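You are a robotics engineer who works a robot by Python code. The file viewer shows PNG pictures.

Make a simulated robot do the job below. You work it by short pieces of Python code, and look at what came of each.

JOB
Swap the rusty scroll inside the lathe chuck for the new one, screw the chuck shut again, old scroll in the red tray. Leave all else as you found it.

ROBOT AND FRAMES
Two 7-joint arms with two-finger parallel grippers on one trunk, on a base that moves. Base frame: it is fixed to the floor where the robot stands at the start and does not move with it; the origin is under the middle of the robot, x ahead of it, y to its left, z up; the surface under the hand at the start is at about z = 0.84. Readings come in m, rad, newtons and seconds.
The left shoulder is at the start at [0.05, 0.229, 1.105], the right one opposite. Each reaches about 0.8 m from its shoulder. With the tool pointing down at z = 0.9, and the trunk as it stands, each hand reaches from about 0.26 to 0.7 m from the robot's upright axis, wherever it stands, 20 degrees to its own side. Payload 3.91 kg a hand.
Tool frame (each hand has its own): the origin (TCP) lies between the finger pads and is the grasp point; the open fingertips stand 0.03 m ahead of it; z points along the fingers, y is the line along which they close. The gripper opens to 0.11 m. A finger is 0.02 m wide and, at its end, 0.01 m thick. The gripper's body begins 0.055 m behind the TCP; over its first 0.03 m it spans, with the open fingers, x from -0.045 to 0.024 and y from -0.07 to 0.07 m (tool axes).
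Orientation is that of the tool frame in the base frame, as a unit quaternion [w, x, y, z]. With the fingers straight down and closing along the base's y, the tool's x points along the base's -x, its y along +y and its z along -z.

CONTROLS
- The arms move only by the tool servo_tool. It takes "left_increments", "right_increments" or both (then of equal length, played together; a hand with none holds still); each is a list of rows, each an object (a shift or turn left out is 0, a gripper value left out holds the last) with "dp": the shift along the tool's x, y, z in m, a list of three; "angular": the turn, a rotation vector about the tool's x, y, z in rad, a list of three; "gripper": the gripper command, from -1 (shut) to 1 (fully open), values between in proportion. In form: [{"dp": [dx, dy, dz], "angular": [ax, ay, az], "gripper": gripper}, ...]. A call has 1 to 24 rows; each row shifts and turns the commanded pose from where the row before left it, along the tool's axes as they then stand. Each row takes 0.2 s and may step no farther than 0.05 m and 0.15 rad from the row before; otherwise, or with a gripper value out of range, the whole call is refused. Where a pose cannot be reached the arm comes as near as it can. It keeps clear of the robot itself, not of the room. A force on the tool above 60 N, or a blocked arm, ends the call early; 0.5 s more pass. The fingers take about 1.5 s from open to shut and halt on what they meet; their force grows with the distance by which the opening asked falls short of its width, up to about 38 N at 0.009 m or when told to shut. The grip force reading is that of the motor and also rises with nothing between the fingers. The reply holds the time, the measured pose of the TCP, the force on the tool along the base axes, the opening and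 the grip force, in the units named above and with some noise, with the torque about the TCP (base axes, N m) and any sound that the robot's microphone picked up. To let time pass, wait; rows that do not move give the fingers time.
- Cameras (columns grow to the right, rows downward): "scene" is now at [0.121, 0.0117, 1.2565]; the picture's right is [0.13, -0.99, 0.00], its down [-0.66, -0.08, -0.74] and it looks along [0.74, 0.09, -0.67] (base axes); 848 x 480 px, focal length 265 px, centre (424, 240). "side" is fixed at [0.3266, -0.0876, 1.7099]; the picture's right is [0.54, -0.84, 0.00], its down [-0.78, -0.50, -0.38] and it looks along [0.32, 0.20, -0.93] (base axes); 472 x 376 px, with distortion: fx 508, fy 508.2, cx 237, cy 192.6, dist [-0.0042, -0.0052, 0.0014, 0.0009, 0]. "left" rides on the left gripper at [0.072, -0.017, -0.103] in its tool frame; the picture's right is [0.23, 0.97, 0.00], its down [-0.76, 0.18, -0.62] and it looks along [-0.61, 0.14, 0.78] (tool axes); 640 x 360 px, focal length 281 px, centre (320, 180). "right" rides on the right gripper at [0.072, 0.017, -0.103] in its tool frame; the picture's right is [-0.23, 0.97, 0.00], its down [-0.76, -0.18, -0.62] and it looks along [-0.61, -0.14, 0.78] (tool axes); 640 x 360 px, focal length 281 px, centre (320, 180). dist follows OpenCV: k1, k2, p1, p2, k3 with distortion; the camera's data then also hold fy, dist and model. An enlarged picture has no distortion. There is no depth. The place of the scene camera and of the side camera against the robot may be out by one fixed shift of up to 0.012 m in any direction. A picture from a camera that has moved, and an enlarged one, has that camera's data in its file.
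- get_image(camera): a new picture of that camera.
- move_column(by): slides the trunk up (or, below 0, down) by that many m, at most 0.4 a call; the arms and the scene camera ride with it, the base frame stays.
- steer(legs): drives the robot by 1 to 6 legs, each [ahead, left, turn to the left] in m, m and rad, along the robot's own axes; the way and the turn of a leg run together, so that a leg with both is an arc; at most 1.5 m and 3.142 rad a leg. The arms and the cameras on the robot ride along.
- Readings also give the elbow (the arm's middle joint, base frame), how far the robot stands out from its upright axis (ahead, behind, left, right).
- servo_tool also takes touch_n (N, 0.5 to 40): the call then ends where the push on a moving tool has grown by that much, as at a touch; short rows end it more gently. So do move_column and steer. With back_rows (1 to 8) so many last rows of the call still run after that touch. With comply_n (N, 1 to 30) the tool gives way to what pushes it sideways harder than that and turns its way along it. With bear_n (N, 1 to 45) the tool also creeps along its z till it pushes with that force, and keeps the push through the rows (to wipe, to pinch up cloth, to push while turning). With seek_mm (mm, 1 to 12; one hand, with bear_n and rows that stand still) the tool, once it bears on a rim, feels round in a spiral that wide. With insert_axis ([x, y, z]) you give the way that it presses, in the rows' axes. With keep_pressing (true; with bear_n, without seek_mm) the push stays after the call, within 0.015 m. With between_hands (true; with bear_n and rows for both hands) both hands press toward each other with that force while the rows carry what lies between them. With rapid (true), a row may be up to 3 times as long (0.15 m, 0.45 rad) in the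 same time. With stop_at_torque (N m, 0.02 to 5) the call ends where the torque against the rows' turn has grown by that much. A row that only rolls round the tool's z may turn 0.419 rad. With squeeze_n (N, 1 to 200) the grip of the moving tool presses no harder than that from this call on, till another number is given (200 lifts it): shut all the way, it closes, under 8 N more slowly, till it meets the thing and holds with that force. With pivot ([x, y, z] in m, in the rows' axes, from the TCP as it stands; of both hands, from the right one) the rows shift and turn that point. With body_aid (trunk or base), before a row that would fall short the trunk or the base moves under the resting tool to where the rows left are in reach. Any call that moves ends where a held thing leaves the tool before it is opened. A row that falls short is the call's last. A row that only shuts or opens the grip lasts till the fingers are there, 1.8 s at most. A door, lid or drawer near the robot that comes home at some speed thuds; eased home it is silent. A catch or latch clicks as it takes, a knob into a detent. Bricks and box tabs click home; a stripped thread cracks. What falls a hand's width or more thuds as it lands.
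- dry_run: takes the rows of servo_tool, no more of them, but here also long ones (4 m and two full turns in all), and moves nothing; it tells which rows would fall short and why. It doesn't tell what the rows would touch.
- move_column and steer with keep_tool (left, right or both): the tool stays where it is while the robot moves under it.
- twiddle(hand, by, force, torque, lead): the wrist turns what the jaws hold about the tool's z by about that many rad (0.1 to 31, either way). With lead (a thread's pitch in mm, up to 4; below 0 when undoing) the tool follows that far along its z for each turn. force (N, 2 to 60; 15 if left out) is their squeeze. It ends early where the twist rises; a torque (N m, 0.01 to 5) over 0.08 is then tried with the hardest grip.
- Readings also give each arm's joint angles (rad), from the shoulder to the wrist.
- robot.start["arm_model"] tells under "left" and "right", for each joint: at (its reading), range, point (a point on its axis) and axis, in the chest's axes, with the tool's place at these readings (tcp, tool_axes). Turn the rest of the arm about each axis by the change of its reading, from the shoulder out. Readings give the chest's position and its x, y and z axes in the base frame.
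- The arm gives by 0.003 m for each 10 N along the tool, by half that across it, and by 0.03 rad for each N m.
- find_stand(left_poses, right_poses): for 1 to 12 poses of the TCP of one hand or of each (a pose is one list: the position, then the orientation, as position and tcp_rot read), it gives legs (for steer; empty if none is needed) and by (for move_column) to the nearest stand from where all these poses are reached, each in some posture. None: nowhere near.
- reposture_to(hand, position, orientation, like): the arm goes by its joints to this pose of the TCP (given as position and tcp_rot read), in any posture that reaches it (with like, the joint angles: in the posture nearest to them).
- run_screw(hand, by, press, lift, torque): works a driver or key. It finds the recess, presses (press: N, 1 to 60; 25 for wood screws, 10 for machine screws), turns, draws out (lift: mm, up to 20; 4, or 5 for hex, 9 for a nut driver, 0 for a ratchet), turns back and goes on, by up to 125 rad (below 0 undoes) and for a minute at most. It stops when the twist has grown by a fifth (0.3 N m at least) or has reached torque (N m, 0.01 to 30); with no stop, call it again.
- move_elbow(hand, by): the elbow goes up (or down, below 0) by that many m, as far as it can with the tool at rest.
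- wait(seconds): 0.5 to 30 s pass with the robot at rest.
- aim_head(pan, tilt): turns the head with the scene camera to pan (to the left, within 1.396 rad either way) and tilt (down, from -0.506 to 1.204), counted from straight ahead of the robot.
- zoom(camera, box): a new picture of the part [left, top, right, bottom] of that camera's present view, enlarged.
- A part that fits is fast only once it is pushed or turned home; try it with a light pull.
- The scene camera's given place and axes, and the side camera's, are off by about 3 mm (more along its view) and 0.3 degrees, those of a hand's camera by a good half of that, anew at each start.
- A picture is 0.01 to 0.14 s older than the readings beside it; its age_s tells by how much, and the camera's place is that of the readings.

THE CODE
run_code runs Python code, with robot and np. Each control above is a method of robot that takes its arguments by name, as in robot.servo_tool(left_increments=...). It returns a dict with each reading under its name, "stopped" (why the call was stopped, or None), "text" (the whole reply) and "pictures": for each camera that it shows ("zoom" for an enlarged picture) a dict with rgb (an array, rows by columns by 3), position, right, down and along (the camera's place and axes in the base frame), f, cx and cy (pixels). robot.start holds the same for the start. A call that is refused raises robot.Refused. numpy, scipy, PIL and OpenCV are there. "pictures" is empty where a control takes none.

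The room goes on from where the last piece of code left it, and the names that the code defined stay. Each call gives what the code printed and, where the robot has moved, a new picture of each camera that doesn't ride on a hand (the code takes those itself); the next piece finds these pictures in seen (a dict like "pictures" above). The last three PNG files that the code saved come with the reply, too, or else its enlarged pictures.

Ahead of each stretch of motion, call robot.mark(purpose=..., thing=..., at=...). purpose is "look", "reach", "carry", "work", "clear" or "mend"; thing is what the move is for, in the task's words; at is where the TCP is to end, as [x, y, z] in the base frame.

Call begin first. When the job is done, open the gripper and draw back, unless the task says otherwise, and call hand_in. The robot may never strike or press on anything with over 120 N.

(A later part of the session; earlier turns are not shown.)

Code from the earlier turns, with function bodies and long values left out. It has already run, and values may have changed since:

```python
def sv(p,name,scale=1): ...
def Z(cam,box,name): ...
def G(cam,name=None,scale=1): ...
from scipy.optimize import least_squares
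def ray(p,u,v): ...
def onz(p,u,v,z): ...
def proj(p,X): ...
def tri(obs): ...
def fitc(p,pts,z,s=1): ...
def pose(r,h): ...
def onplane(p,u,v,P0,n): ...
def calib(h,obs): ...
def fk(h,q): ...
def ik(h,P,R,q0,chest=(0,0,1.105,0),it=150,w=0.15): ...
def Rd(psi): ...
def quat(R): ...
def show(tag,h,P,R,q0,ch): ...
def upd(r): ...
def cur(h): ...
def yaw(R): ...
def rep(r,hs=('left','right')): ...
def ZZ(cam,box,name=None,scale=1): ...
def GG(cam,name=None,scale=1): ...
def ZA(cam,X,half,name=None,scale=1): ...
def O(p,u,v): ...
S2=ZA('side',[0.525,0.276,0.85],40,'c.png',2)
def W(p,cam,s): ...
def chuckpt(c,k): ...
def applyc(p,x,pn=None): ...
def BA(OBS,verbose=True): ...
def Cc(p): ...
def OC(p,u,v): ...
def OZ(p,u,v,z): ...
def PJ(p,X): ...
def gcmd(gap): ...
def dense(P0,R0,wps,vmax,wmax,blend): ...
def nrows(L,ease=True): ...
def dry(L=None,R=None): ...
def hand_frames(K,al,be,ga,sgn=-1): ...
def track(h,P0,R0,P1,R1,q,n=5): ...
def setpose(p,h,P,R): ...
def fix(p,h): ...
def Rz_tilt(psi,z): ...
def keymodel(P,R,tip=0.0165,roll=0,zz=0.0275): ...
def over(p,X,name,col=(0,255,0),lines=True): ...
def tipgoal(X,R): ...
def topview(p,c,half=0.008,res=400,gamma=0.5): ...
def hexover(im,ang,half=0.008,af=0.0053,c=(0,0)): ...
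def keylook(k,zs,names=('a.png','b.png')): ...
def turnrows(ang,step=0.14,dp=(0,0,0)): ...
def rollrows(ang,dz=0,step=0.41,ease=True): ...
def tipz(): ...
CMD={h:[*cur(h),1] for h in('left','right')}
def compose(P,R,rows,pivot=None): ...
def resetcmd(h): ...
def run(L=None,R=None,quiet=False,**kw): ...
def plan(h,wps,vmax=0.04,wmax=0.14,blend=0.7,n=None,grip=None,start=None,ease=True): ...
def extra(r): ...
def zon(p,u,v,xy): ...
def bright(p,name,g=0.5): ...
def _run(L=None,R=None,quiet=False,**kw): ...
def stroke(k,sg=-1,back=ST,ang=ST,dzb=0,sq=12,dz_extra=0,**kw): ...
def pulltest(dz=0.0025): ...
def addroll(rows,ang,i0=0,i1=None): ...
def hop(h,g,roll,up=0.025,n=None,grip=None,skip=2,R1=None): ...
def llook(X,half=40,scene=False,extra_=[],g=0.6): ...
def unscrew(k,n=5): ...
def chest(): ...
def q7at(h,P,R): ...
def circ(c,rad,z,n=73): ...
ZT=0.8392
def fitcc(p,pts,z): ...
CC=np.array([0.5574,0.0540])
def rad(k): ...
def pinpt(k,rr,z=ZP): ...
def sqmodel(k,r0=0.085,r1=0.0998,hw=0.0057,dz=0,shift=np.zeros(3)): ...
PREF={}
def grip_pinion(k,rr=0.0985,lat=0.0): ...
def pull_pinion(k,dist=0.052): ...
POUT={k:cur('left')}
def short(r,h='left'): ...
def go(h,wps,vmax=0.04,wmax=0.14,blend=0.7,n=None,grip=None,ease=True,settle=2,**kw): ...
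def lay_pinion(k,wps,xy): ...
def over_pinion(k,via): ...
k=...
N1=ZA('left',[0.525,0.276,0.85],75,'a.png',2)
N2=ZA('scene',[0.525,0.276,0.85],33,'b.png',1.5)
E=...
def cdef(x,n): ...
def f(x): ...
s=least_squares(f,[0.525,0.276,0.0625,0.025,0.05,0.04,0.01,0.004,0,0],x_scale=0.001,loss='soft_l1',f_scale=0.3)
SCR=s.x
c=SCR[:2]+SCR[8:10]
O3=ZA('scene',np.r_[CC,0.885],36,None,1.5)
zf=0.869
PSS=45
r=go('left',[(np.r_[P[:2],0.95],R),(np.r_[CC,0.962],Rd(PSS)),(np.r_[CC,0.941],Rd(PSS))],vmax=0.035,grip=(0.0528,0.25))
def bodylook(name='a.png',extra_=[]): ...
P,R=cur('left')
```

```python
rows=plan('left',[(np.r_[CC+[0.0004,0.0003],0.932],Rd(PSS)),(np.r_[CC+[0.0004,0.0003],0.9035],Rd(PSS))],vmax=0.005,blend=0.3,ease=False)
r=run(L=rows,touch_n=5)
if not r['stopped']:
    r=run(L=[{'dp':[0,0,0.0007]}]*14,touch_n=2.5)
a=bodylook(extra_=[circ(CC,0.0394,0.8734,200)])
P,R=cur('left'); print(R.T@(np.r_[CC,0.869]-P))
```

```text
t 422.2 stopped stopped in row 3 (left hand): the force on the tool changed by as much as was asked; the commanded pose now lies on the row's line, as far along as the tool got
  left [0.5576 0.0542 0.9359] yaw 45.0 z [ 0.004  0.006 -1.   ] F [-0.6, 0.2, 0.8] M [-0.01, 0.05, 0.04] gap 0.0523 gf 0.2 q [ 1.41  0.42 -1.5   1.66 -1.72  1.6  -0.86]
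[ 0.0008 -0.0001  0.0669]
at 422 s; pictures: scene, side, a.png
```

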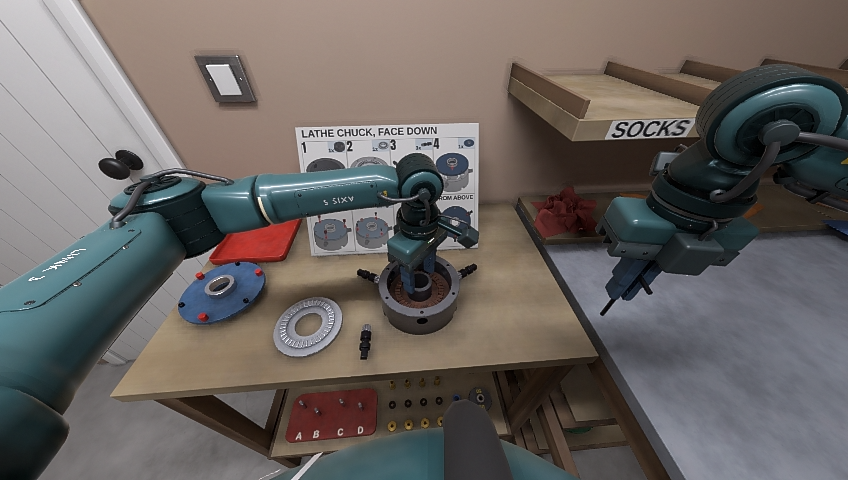

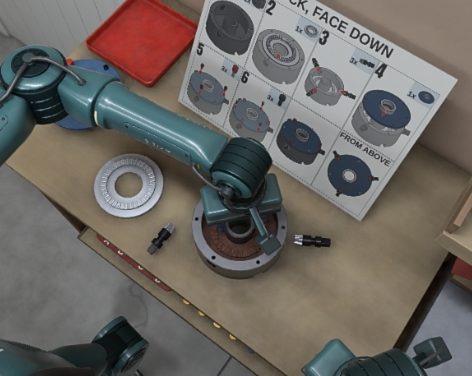

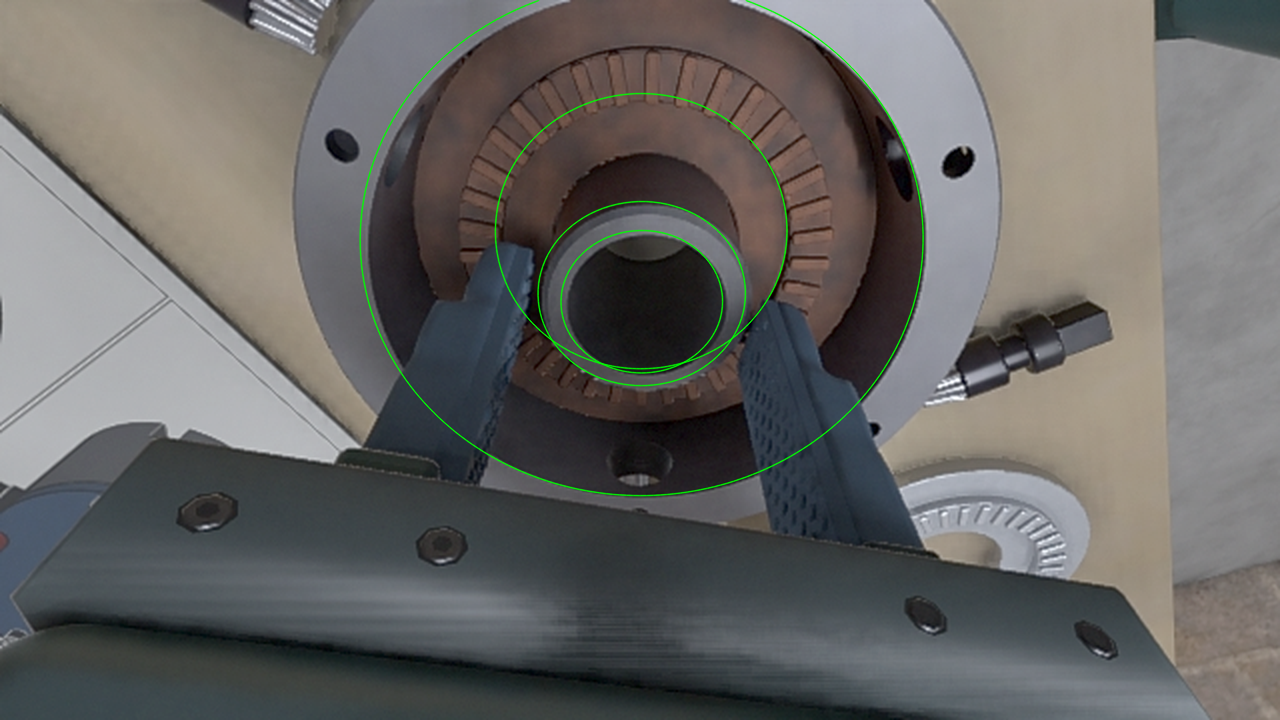

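```python
r=run(L=[{'dp':[-0.0002,0.0008,-0.001],'gripper':gcmd(0.058)},{},{}],quiet=True); short(r)
r=run(L=[{'dp':[0,0,0.005]}]*4+[{'dp':[0,0,0.004],'gripper':gcmd(0.0525)},{},{}],touch_n=5); 
a=bodylook(extra_=[circ(CC,0.0394,0.8734,200)])
P,R=cur('left'); print(R.T@(np.r_[CC,0.869]-P))
```

```text
t 422.9  [0.5595 0.0548 0.9369] yaw 45 F [-0.3, -0.2, 0.4] M [-0.02, -0.02, -0.03] gap 0.0584 q7 -0.866 ['left_mean force: [-0.34, 0.38, 0.23]']
t 424.5 stopped None
  left [0.5599 0.0551 0.9115] yaw 45.0 z [ 0.0026 -0.0011 -1.    ] F [0.0, 0.6, 0.1] M [0.02, 0.0, 0.0] gap 0.0523 gf 0.0 q [ 1.37  0.43 -1.52  1.65 -1.75  1.55 -0.87]
  >> ['left_mean force: [-0.13, 0.41, -0.23]', 'right_mean force: [0.18, 0.09, -0.17]']
   track err mm [ 1.5  0.2 -1.4] mrad [-3.  1. -1.] n 2
[0.0026 0.0011 0.0425]
at 425 s; pictures: scene, side, a.png
```

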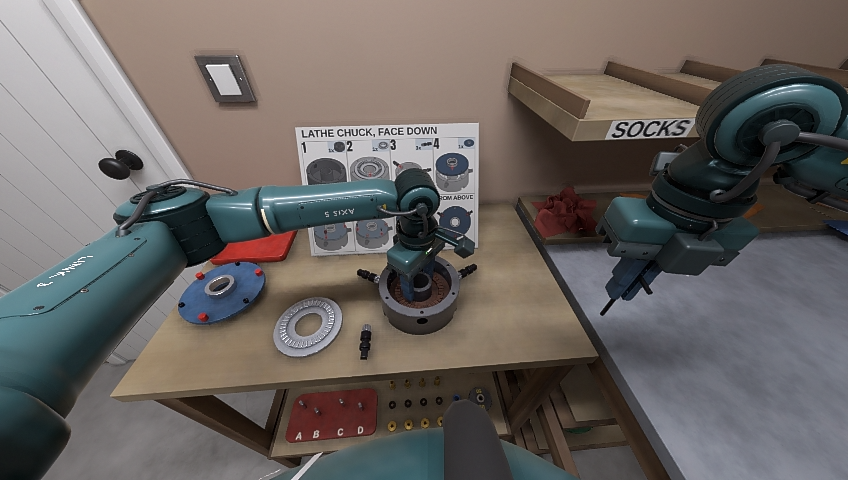

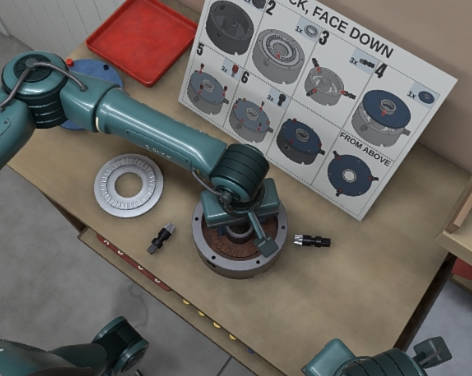

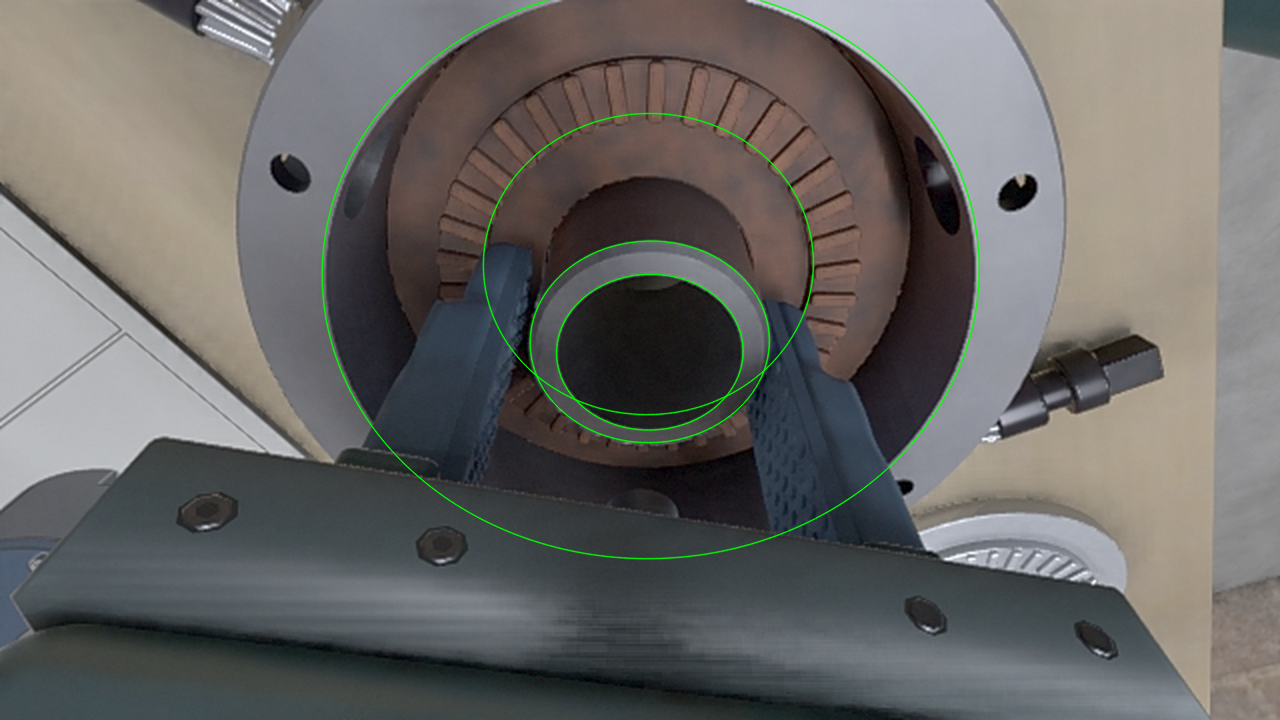

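```python
r=run(L=[{'dp':[0.0016,0.0008,0.002]},{'dp':[0,0,0.002]}]+[{'dp':[0,0,0.001]}]*14,touch_n=3)
r=upd(robot.wait(seconds=0.5)); short(r)
a=bodylook(extra_=[circ(CC,0.0386,0.8734,200)])
P,R=cur('left'); print(R.T@(np.r_[CC,0.869]-P))
```

```text
t 427.1 stopped stopped in row 10 (left hand): the force on the tool changed by as much as was asked; the commanded pose now lies on the row's line, as far along as the tool got
  left [0.5554 0.0531 0.9014] yaw 45.0 z [ 0.0026 -0.0011 -1.    ] F [-0.1, 0.4, 0.2] M [0.01, 0.03, -0.01] gap 0.0523 gf 0.1 q [ 1.36  0.42 -1.53  1.66 -1.77  1.54 -0.87]
  t 427.6  [0.5554 0.0531 0.9014] yaw 45 F [-0.5, -0.4, 0.0] M [-0.03, 0.03, -0.02] gap 0.0523 q7 -0.866 ['left_mean force: [-0.04, 0.33, 0.62]']
[-0.0021 -0.0007  0.0324]
at 428 s; pictures: scene, side, a.png
```

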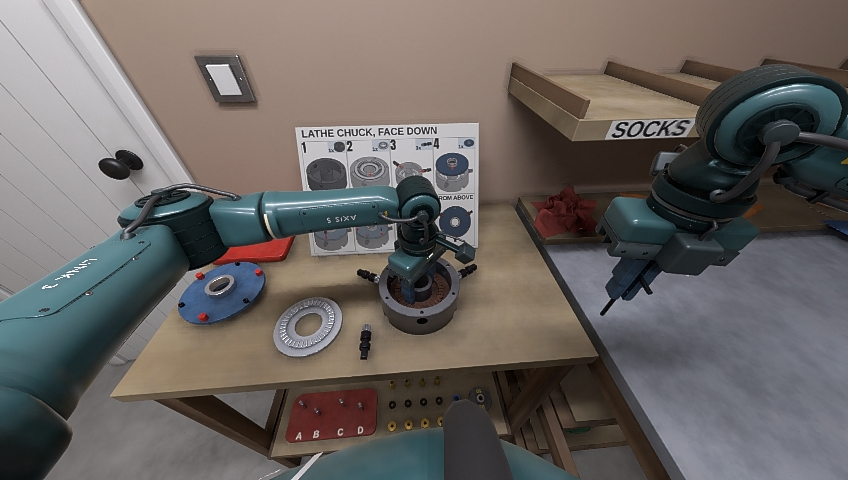

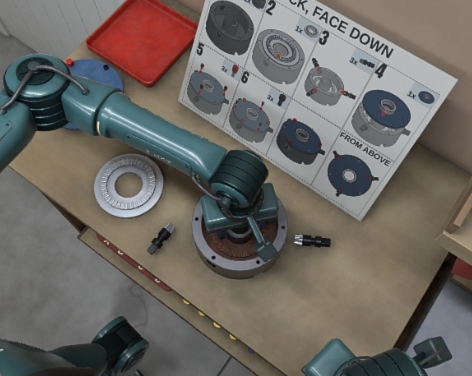

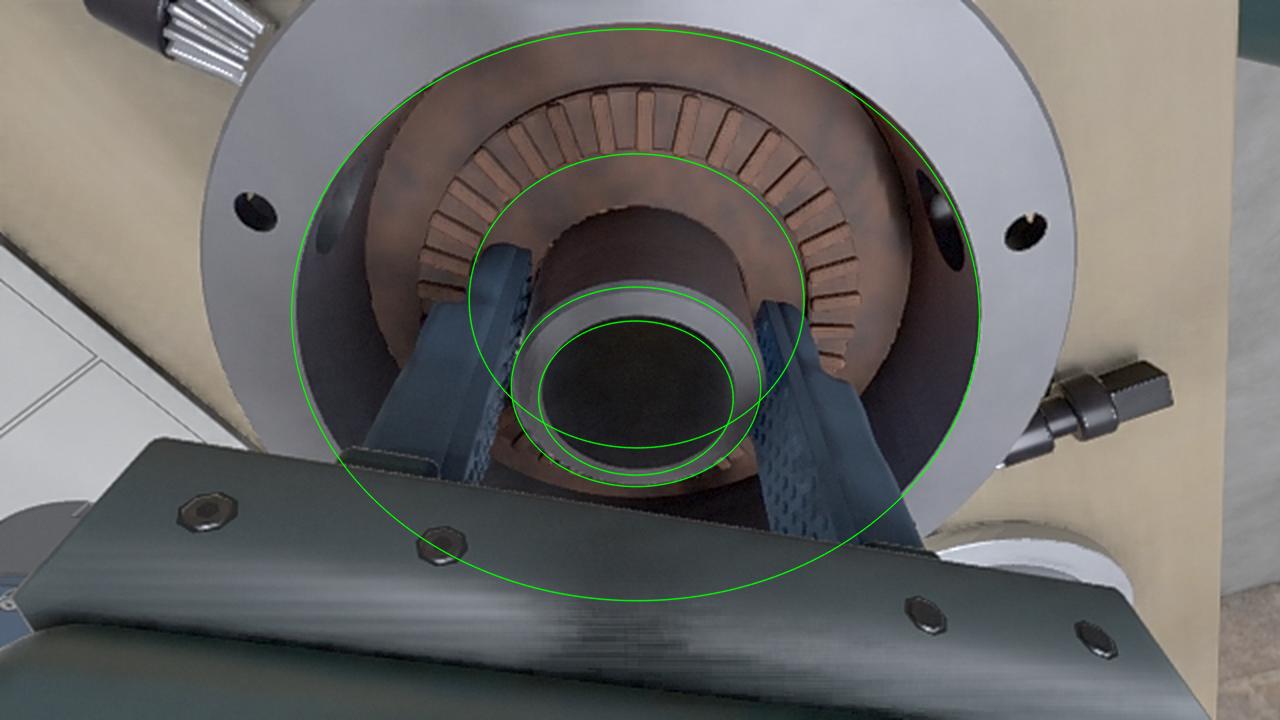

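```python
r=run(L=[{'gripper':gcmd(0.070)}],squeeze_n=200)
a=bodylook()
```

```text
t 432.8 stopped None
  left [0.5554 0.0528 0.9016] yaw 45.0 z [ 0.0023 -0.0055 -1.    ] F [0.0, -1.6, 0.1] M [-0.04, -0.02, 0.05] gap 0.0594 gf 0.1 q [ 1.36  0.42 -1.53  1.66 -1.77  1.53 -0.87]
  >> ['left_mean force: [0.1, -1.21, 0.41]', 'right_mean force: [0.0, 0.05, -0.37]']
   track err mm [ 0.  -0.3  0.2] mrad [-4.  0. -0.] n 1
at 433 s; pictures: scene, side, a.png
```

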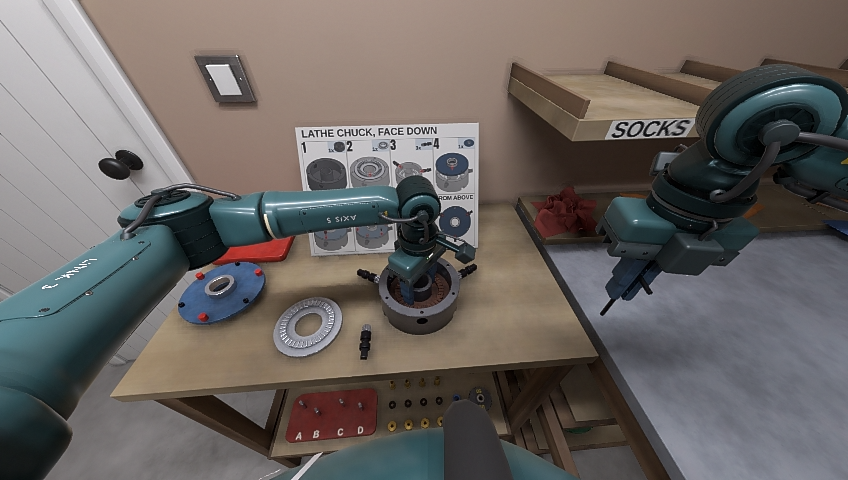

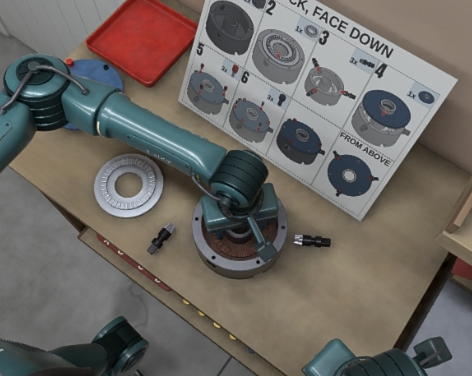

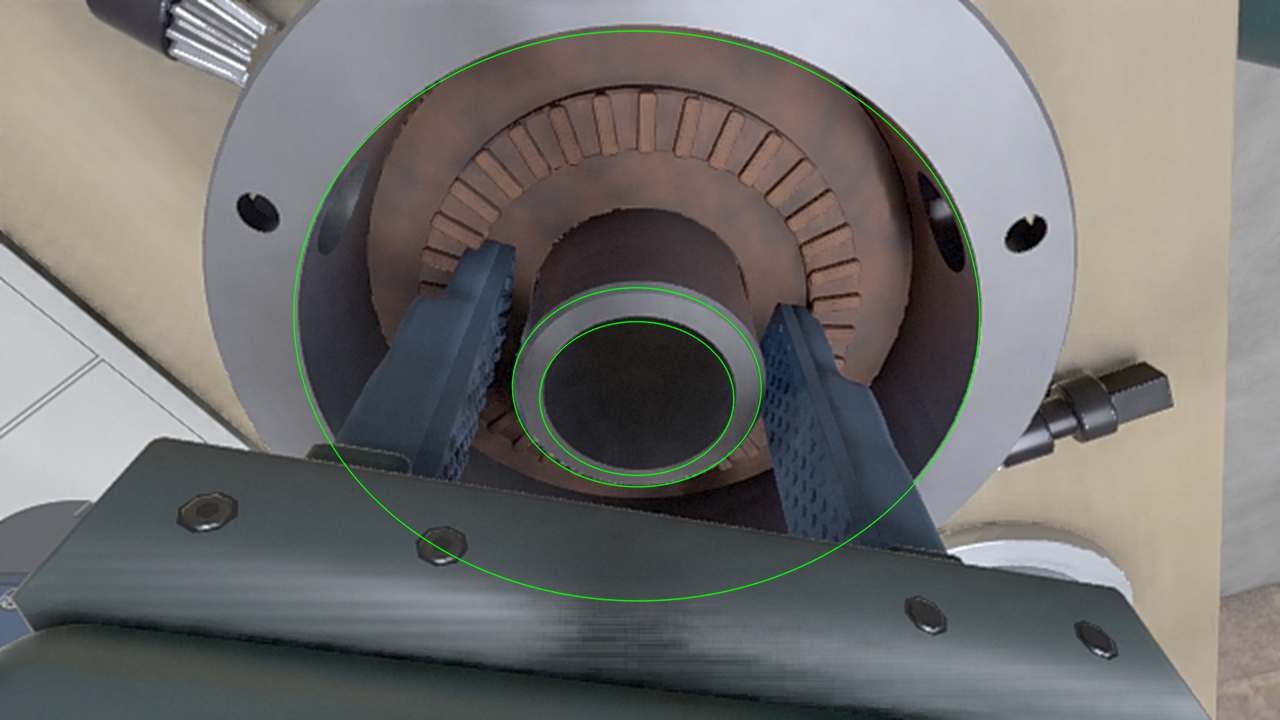

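```python
SG_old=cur('left')
robot.mark(purpose='work',thing='rusty scroll (lift out of the chuck)',at=[float(CC[0]),float(CC[1]),0.96])
r=run(L=[{'dp':[-0.0004,-0.0002,-0.0015]}]+[{'dp':[0,0,-0.0022]}]*3+[{}]*3)
a=bodylook()
```

```text
t 434.3 stopped None
  left [0.5559 0.0551 0.9058] yaw 45.0 z [-0.0029 -0.0034 -1.    ] F [-1.7, -2.4, -10.3] M [-0.04, 0.05, -0.03] gap 0.0595 gf 0.0 q [ 1.36  0.42 -1.52  1.66 -1.76  1.54 -0.87]
  >> ['left_mean force: [-2.01, -1.94, -10.27]', 'right_mean force: [-0.21, 0.09, -0.15]']
   track err mm [ 0.1  1.8 -3.7] mrad [-2.  6. -0.] n 1
at 434 s; pictures: scene, side, a.png
```

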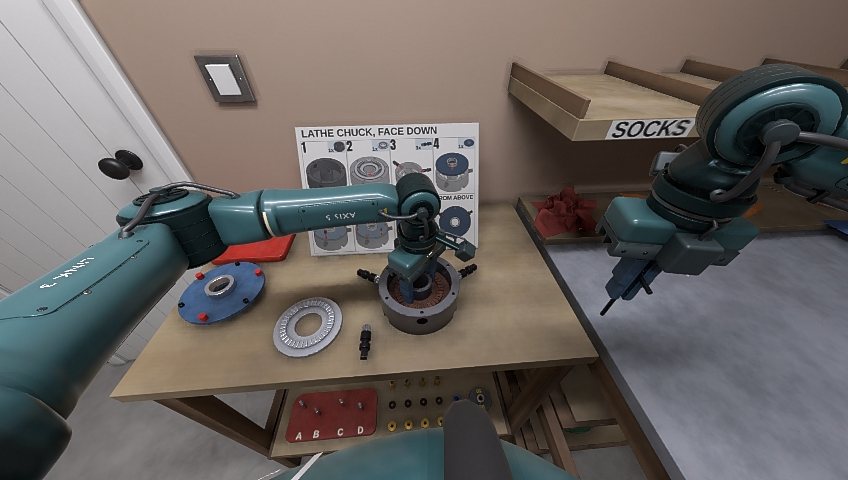

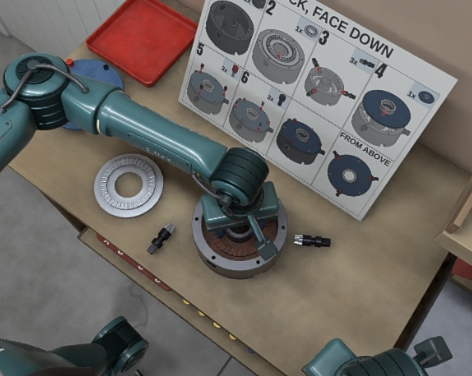

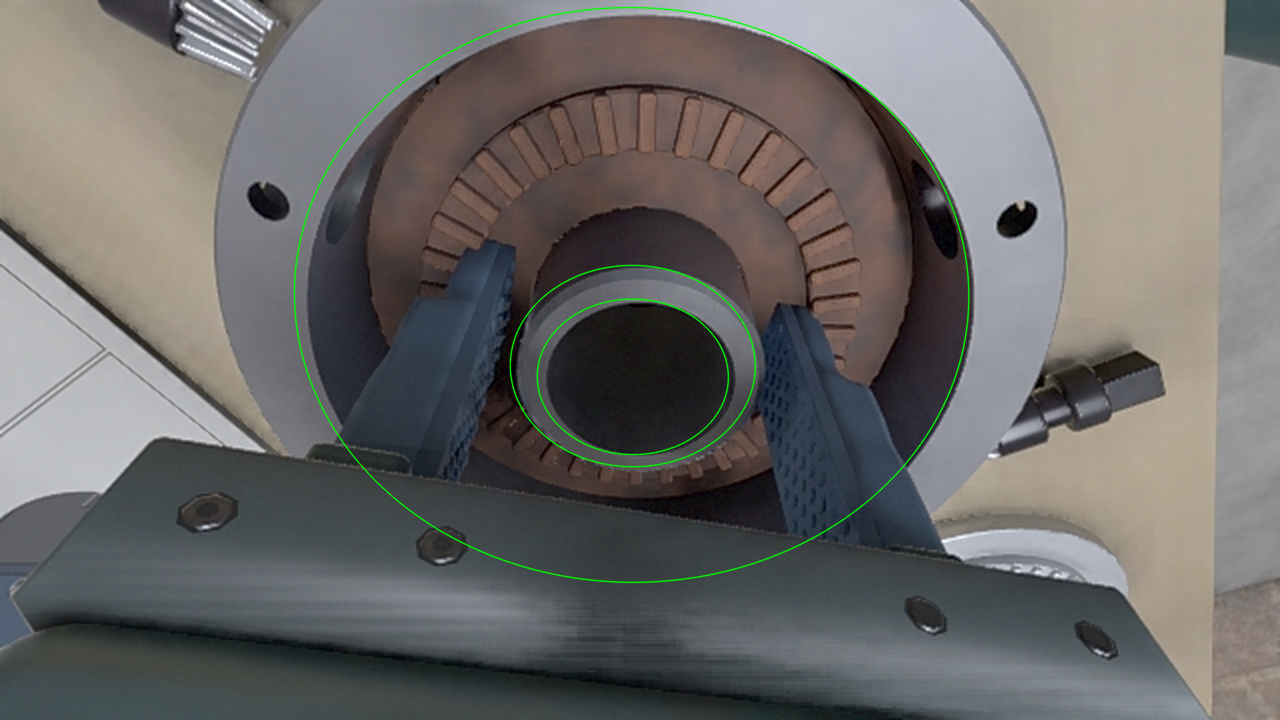

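```python
P,R=CMD['left'][:2]
rows=[{'dp':[0.0005,0,-0.004]}]+[{'dp':[0,0,-0.007]}]*7+[{'dp':[0,0,-0.004]},{},{}]
r=run(L=rows)
SOUT=dict(pose=cur('left'),pic=bodylook())
TC=np.array([0.795,0.444])
P,R=CMD['left'][:2]; Rv=Rd(PSS)
rows=plan('left',[([0.61,0.24,0.965],Rv),([0.69,0.41,0.955],Rv),(np.r_[TC,0.93],Rv),(np.r_[TC,0.893],Rv)],vmax=0.028,blend=1.0); print(len(rows)); t=dry(rows)
print(robot.dry_run(left_increments=rows+[{'dp':[0,0,0.012]}])['text'] if len(rows)<24 else '')
```

```text
t 438.6 stopped None
  left [0.5565 0.0521 0.9645] yaw 44.9 z [ 0.0015 -0.0037 -1.    ] F [-0.6, -0.5, -9.2] M [0.03, 0.03, 0.0] gap 0.0596 gf 0.0 q [ 1.45  0.42 -1.46  1.68 -1.67  1.64 -0.85]
  >> ['left_mean force: [-0.04, -0.26, -9.49]', 'right_mean force: [0.46, -0.24, -0.12]']
   track err mm [ 1.2 -0.9 -2. ] mrad [-3.  1. -2.] n 1
21
dry: every row is in reach
every row is in reach
at 439 s; pictures: scene, side, a.png
```

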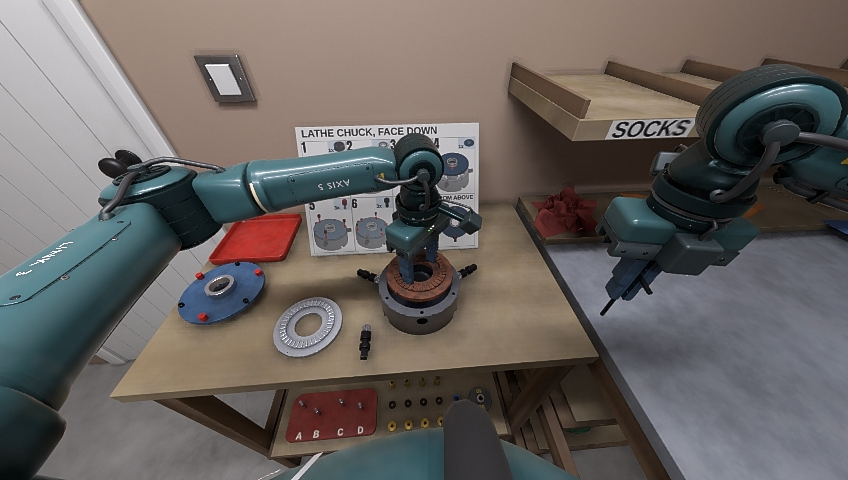

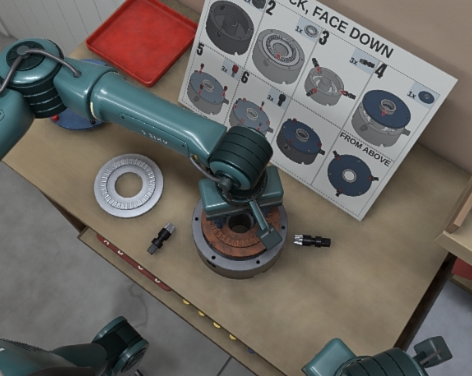

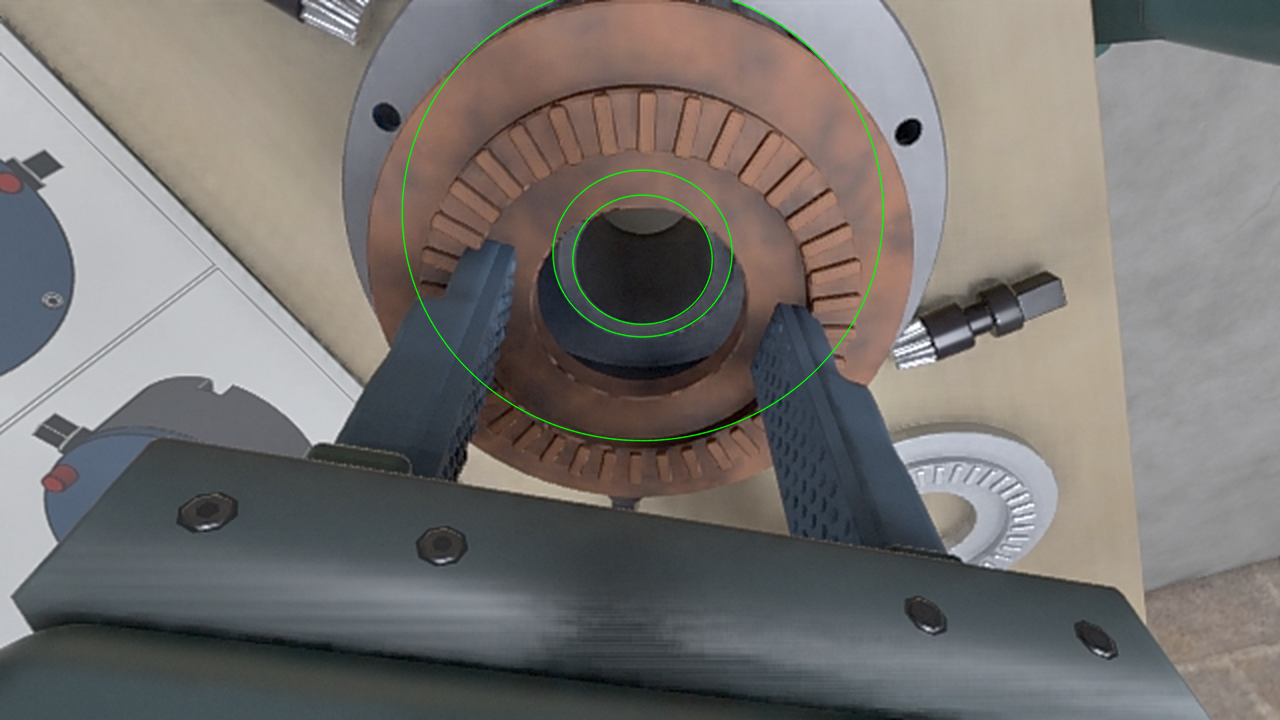

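```python
for TC in ([0.806,0.448],[0.802,0.447],[0.798,0.445]):
    TC=np.array(TC)
    rows=plan('left',[([0.61,0.24,0.965],Rv),([0.69,0.41,0.955],Rv),(np.r_[TC,0.93],Rv),(np.r_[TC,0.908],Rv)],vmax=0.028,blend=1.0)
    t=robot.dry_run(left_increments=rows+[{'dp':[0,0,0.028]}])['text']; print(TC,len(rows),t)
    if 'every' in t: break
if 'every' in t:
    robot.mark(purpose='carry',thing='rusty scroll to the red tray',at=[float(TC[0]),float(TC[1]),0.884])
    r=run(L=rows+[{}]*2)
    a=GG('left','a.png',1.5); b=ZA('side',np.r_[TC,0.86],70,'b.png',1.6)
```

```text
[0.806 0.448] 21 left hand would fall short: row 21, 22 (row 21: the arm is stretched; short by 0.006 m and 0.0 rad; the last pose is in reach with the trunk moved by -0.1 m; with body_aid the robot looks for a place from which the rows are in reach)
[0.802 0.447] 21 left hand would fall short: row 22 (row 22: the arm is stretched; short by 0.01 m and 0.0 rad; the last pose is in reach with the trunk moved by -0.05 m; with body_aid the robot looks for a place from which the rows are in reach)
[0.798 0.445] 21 every row is in reach
t 446.0 stopped None
  left [0.7981 0.4464 0.9052] yaw 44.9 z [-0.0045  0.0003 -1.    ] F [-0.8, 0.6, -9.4] M [-0.06, 0.01, -0.03] gap 0.0596 gf 0.1 q [ 1.4   0.64 -1.41  0.36 -1.67  1.47 -2.39]
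  >> ['left_mean force: [0.4, 0.32, -9.79]', 'right_mean force: [0.02, -0.03, 0.27]']
   track err mm [ 0.1  1.4 -2.8] mrad [ 0.  4. -1.] n 1
at 446 s; pictures: scene, side, a.png, b.png
```

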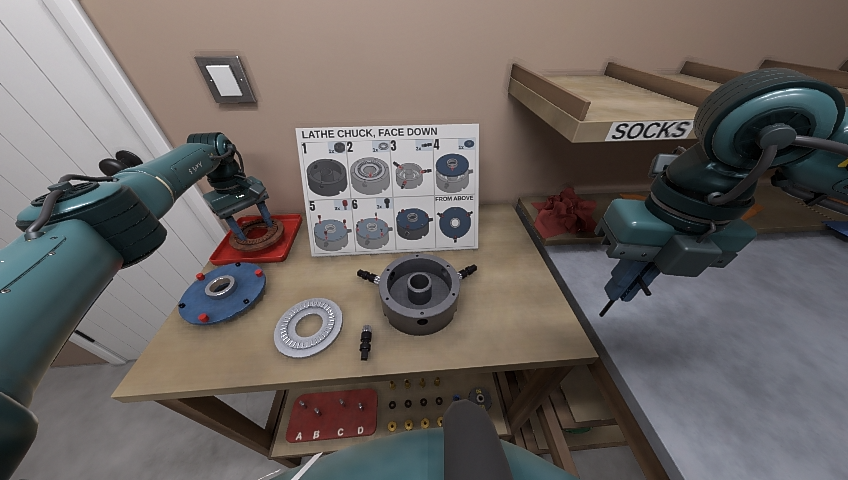

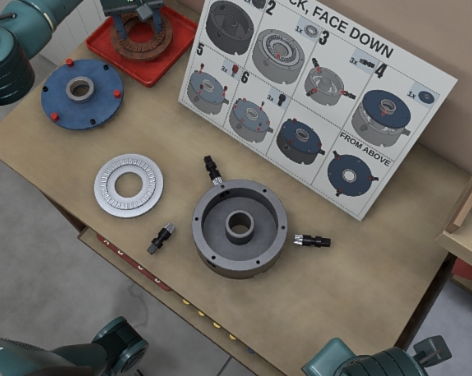

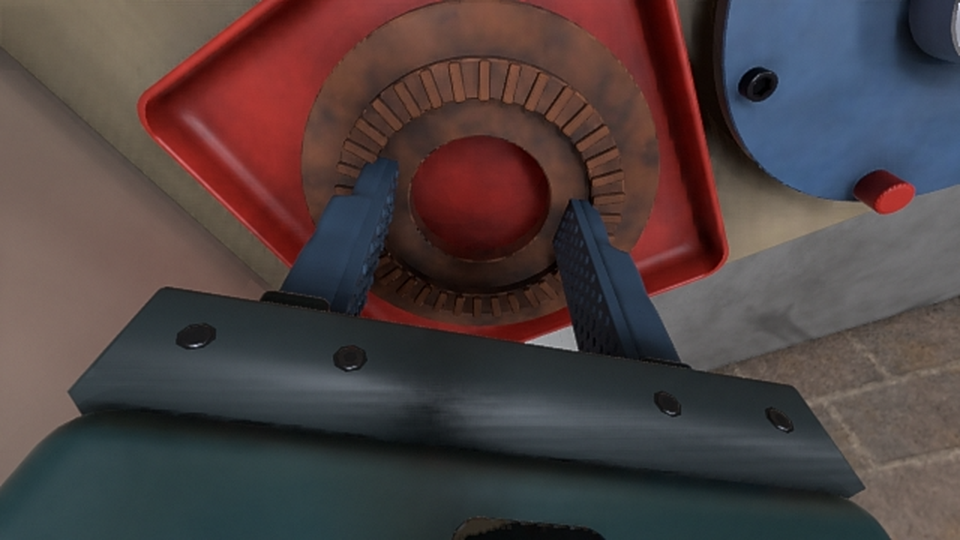

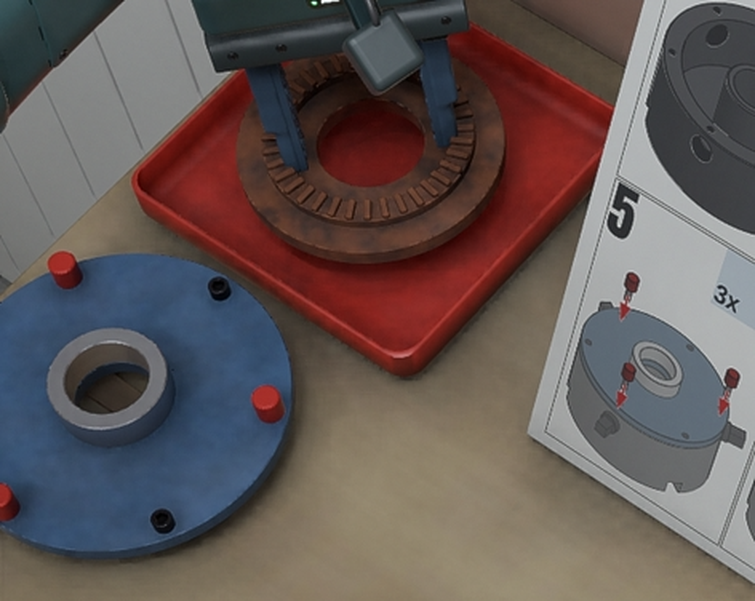

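```python
r=run(L=[{'dp':[0,0,0.004]}]*4+[{'dp':[0,0,0.001]}]*14,touch_n=6); 
if r['stopped'] and 'force' in r['stopped'] and r['left_position'][2]<0.888:
    r=run(L=[{'dp':[0,0,0.0008]}]*2+[{}],quiet=True); short(r)
    robot.mark(purpose='clear',thing='rusty scroll',at=[0.79,0.44,0.94])
    r=run(L=[{'gripper':gcmd(0.046)}],quiet=True); short(r)
a=GG('left','a.png',1.25)
```

```text
t 452.2 stopped stopped in row 16 (left hand): the force on the tool changed by as much as was asked; the commanded pose now lies on the row's line, as far along as the tool got
  left [0.7984 0.4466 0.8839] yaw 45.0 z [ 0.0052 -0.0022 -1.    ] F [-0.1, 0.7, -0.6] M [-0.01, 0.02, -0.04] gap 0.0596 gf 0.1 q [ 1.37  0.6  -1.4   0.26 -1.66  1.42 -2.43]
  t 452.9  [0.7985 0.4466 0.8839] yaw 45 F [-2.6, -0.7, 2.9] M [-0.13, -0.18, 0.02] gap 0.0596 q7 -2.457 []
  t 454.0  [0.7977 0.4463 0.8829] yaw 45 F [2.0, 1.1, 3.5] M [0.03, -0.01, 0.0] gap 0.0456 q7 -2.436 ['left_mean force: [0.61, 0.12, 2.54]']
at 454 s; pictures: scene, side, a.png
```

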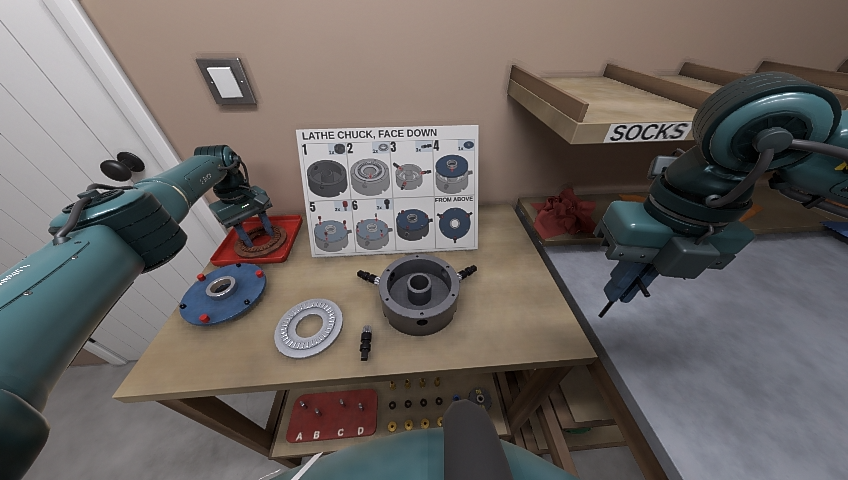

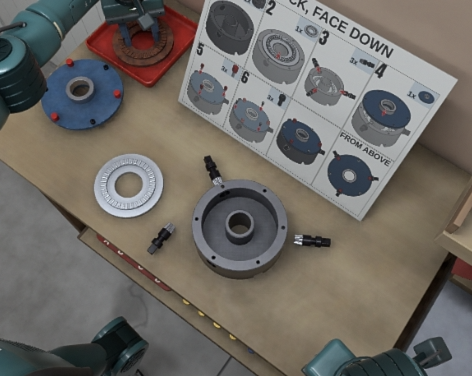

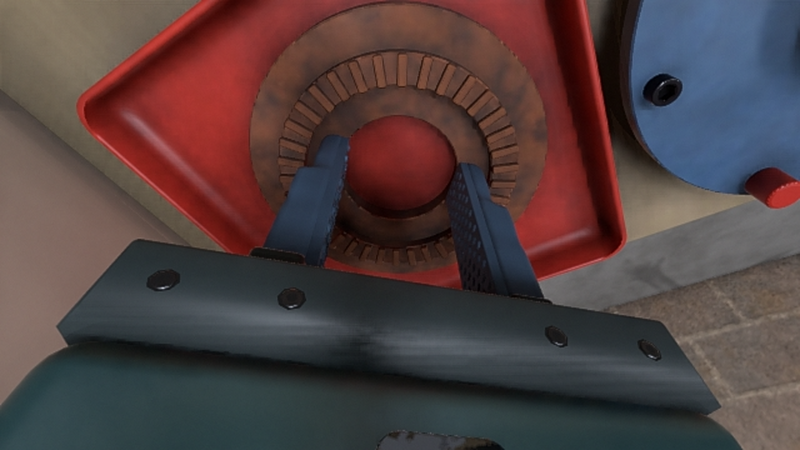

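```python
P,R=CMD['left'][:2]; NC=np.array([0.526,0.2757]); Rv=Rd(PSS)
robot.mark(purpose='reach',thing='new scroll',at=[float(NC[0]),float(NC[1]),0.879])
r=go('left',[(P+[-0.002,0,0.035],Rv),([0.70,0.41,0.94],Rv),(np.r_[NC,0.925],Rv),(np.r_[NC,0.895],Rv)],vmax=0.04)
def scrolllook(c,z0):
    a=ZZ('left',[40,0,600,315],None,1.6); over(a,[circ(c,0.063,z0,200),circ(c,0.0256,z0,100),circ(c,0.0497,z0+0.0044,200)],'a.png'); return a
a=scrolllook(NC,ZT+0.009)
P,R=cur('left'); print(R.T@(np.r_[NC,ZT+0.009]-P))
b=ZA('side',np.r_[TC,0.86],62,'b.png',1.3)
```

```text
t 456.9 stopped None
  left [0.524  0.2778 0.8955] yaw 45.3 z [-0.0078  0.0032 -1.    ] F [0.2, 0.0, 0.9] M [0.02, 0.01, 0.05] gap 0.0455 gf 0.0 q [ 1.18  1.16 -1.41  2.14 -1.8   1.5  -1.12]
  >> ['left_mean force: [0.04, -0.43, -0.12]', 'right_mean force: [0.24, -0.04, -0.14]']
   track err mm [-2.   2.1  0.5] mrad [3. 8. 5.] n 1
[-0.0001 -0.0033  0.0473]
at 457 s; pictures: scene, side, a.png, b.png
```

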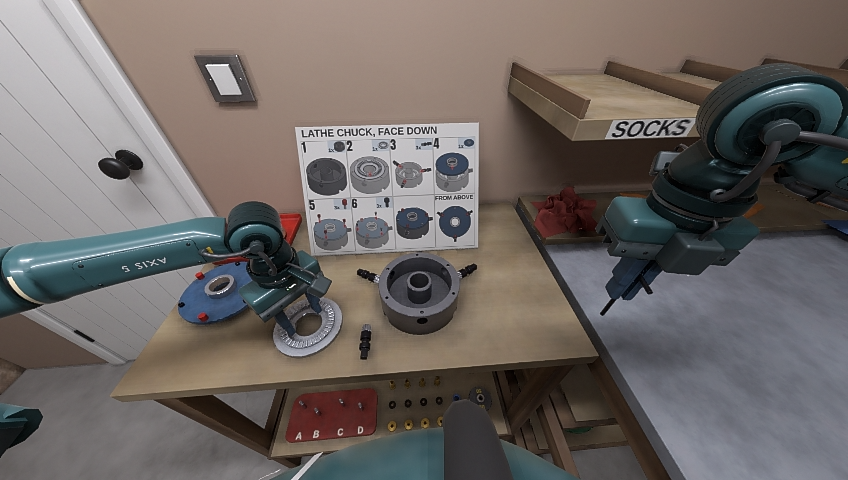

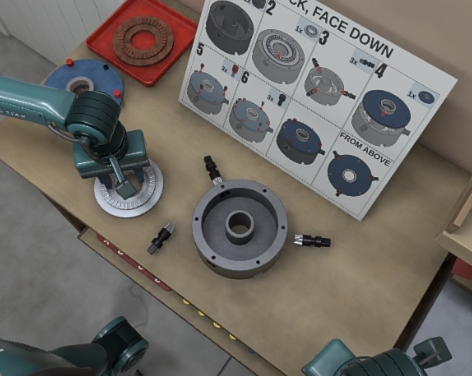

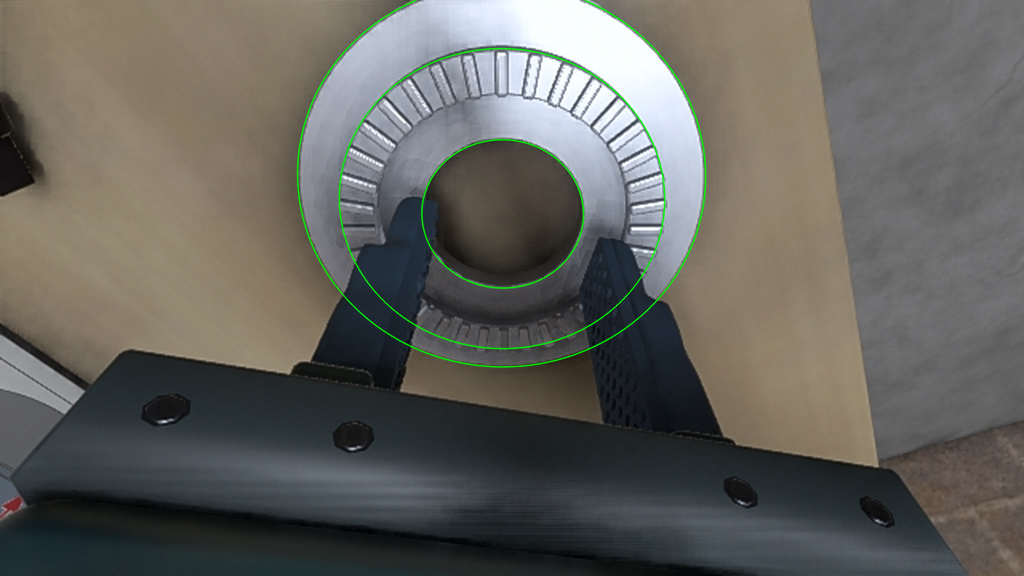

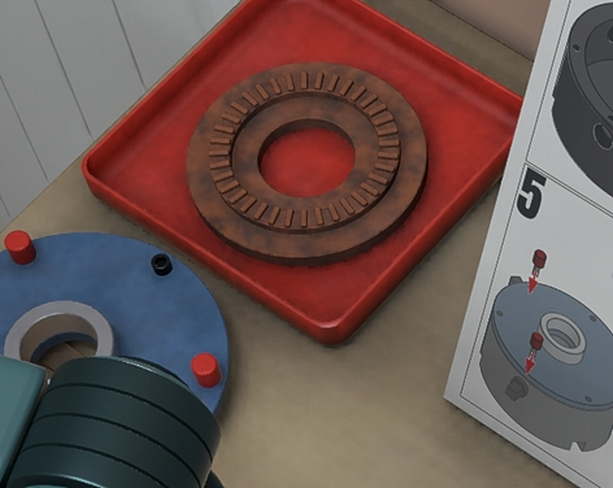

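```python
r=go('left',[(np.r_[NC+[0.0003,-0.0003],0.8835],Rv)],vmax=0.006,settle=0,quiet=True); short(r)
r=run(L=[{'dp':[0,0,0.0007]}]*14,touch_n=2.5,quiet=True); short(r)
if r['stopped'] and r['left_position'][2]<0.8825:
    r=run(L=[{'gripper':gcmd(0.070)}],squeeze_n=200)
a=scrolllook(NC,ZT+0.009); SG_new=cur('left'); SNEW=ZZ('left',[40,0,600,315],None,2)
```

```text
t 458.1  [0.5265 0.2742 0.8849] yaw 45 F [0.5, 0.3, -0.9] M [-0.01, 0.0, 0.0] gap 0.0455 q7 -1.124 []
  t 460.4 stopped in row 9 (left hand): the force  [0.5274 0.2726 0.8796] yaw 45 F [0.1, 0.0, 0.4] M [-0.04, 0.0, 0.03] gap 0.0456 q7 -1.122 []
t 465.6 stopped None
  left [0.526  0.2737 0.8802] yaw 45.0 z [-0.0015  0.0037 -1.    ] F [-1.8, 1.9, 1.2] M [-0.03, 0.05, 0.02] gap 0.0599 gf 0.0 q [ 1.16  1.14 -1.43  2.11 -1.84  1.46 -1.12]
  >> ['left_mean force: [-2.2, 1.0, 0.85]', 'right_mean force: [-0.07, -0.07, -0.11]']
   track err mm [-1.4  1.1  0.6] mrad [2. 1. 2.] n 1
at 466 s; pictures: scene, side, a.png
```

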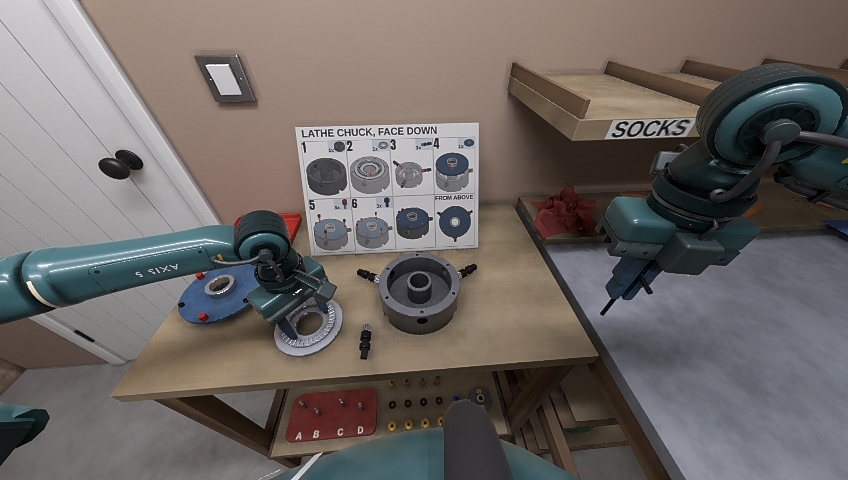

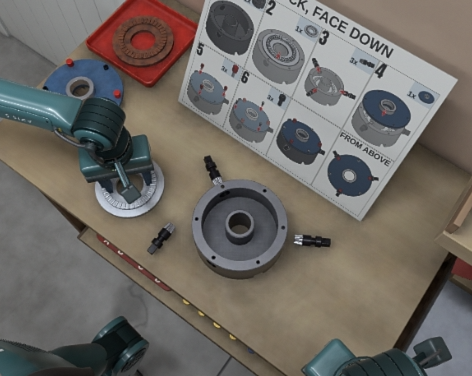

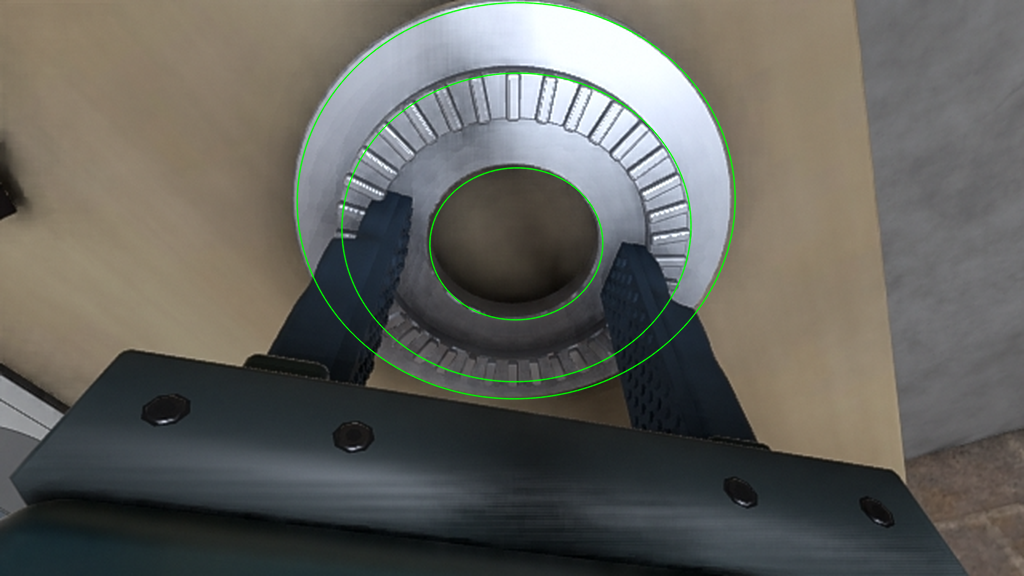

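```python
robot.mark(purpose='carry',thing='new scroll into the chuck',at=[float(CC[0]),float(CC[1]),0.901])
r=run(L=[{'dp':[0,0,-0.002]},{'dp':[0,0,-0.004]},{'dp':[0,0,-0.006]}],quiet=True); short(r)
if r['left_wrist_force'][2]<-7:
    P,R=CMD['left'][:2]
    r=go('left',[(np.r_[NC+[0.003,-0.03],0.965],Rv),(np.r_[CC+[0,0.02],0.968],Rv),(np.r_[CC+[0.0005,0],0.9545],Rv)],vmax=0.028,settle=3)
    a=bodylook(extra_=[circ(CC,0.0795,0.9041,200)]); b=ZA('scene',np.r_[CC,0.905],36,None,1.5); over(b,[circ(CC,0.064,0.9041,200)],'b.png')
```

```text
t 466.9  [0.5291 0.2744 0.8884] yaw 45 F [0.4, -0.4, -9.2] M [0.03, -0.03, 0.01] gap 0.0599 q7 -1.126 []
t 470.0 stopped None
  left [0.5589 0.0557 0.9512] yaw 44.9 z [-0.0008  0.0018 -1.    ] F [-0.6, -0.1, -8.9] M [-0.01, -0.02, 0.01] gap 0.0599 gf 0.0 q [ 1.36  0.42 -1.38  1.67 -1.75  1.69 -0.88]
  >> ['left_mean force: [0.21, -0.34, -9.26]', 'right_mean force: [0.1, 0.36, -0.39]']
   track err mm [ 1.   1.7 -3.3] mrad [ 2.  1. -1.] n 1
at 471 s; pictures: scene, side, a.png, b.png
```

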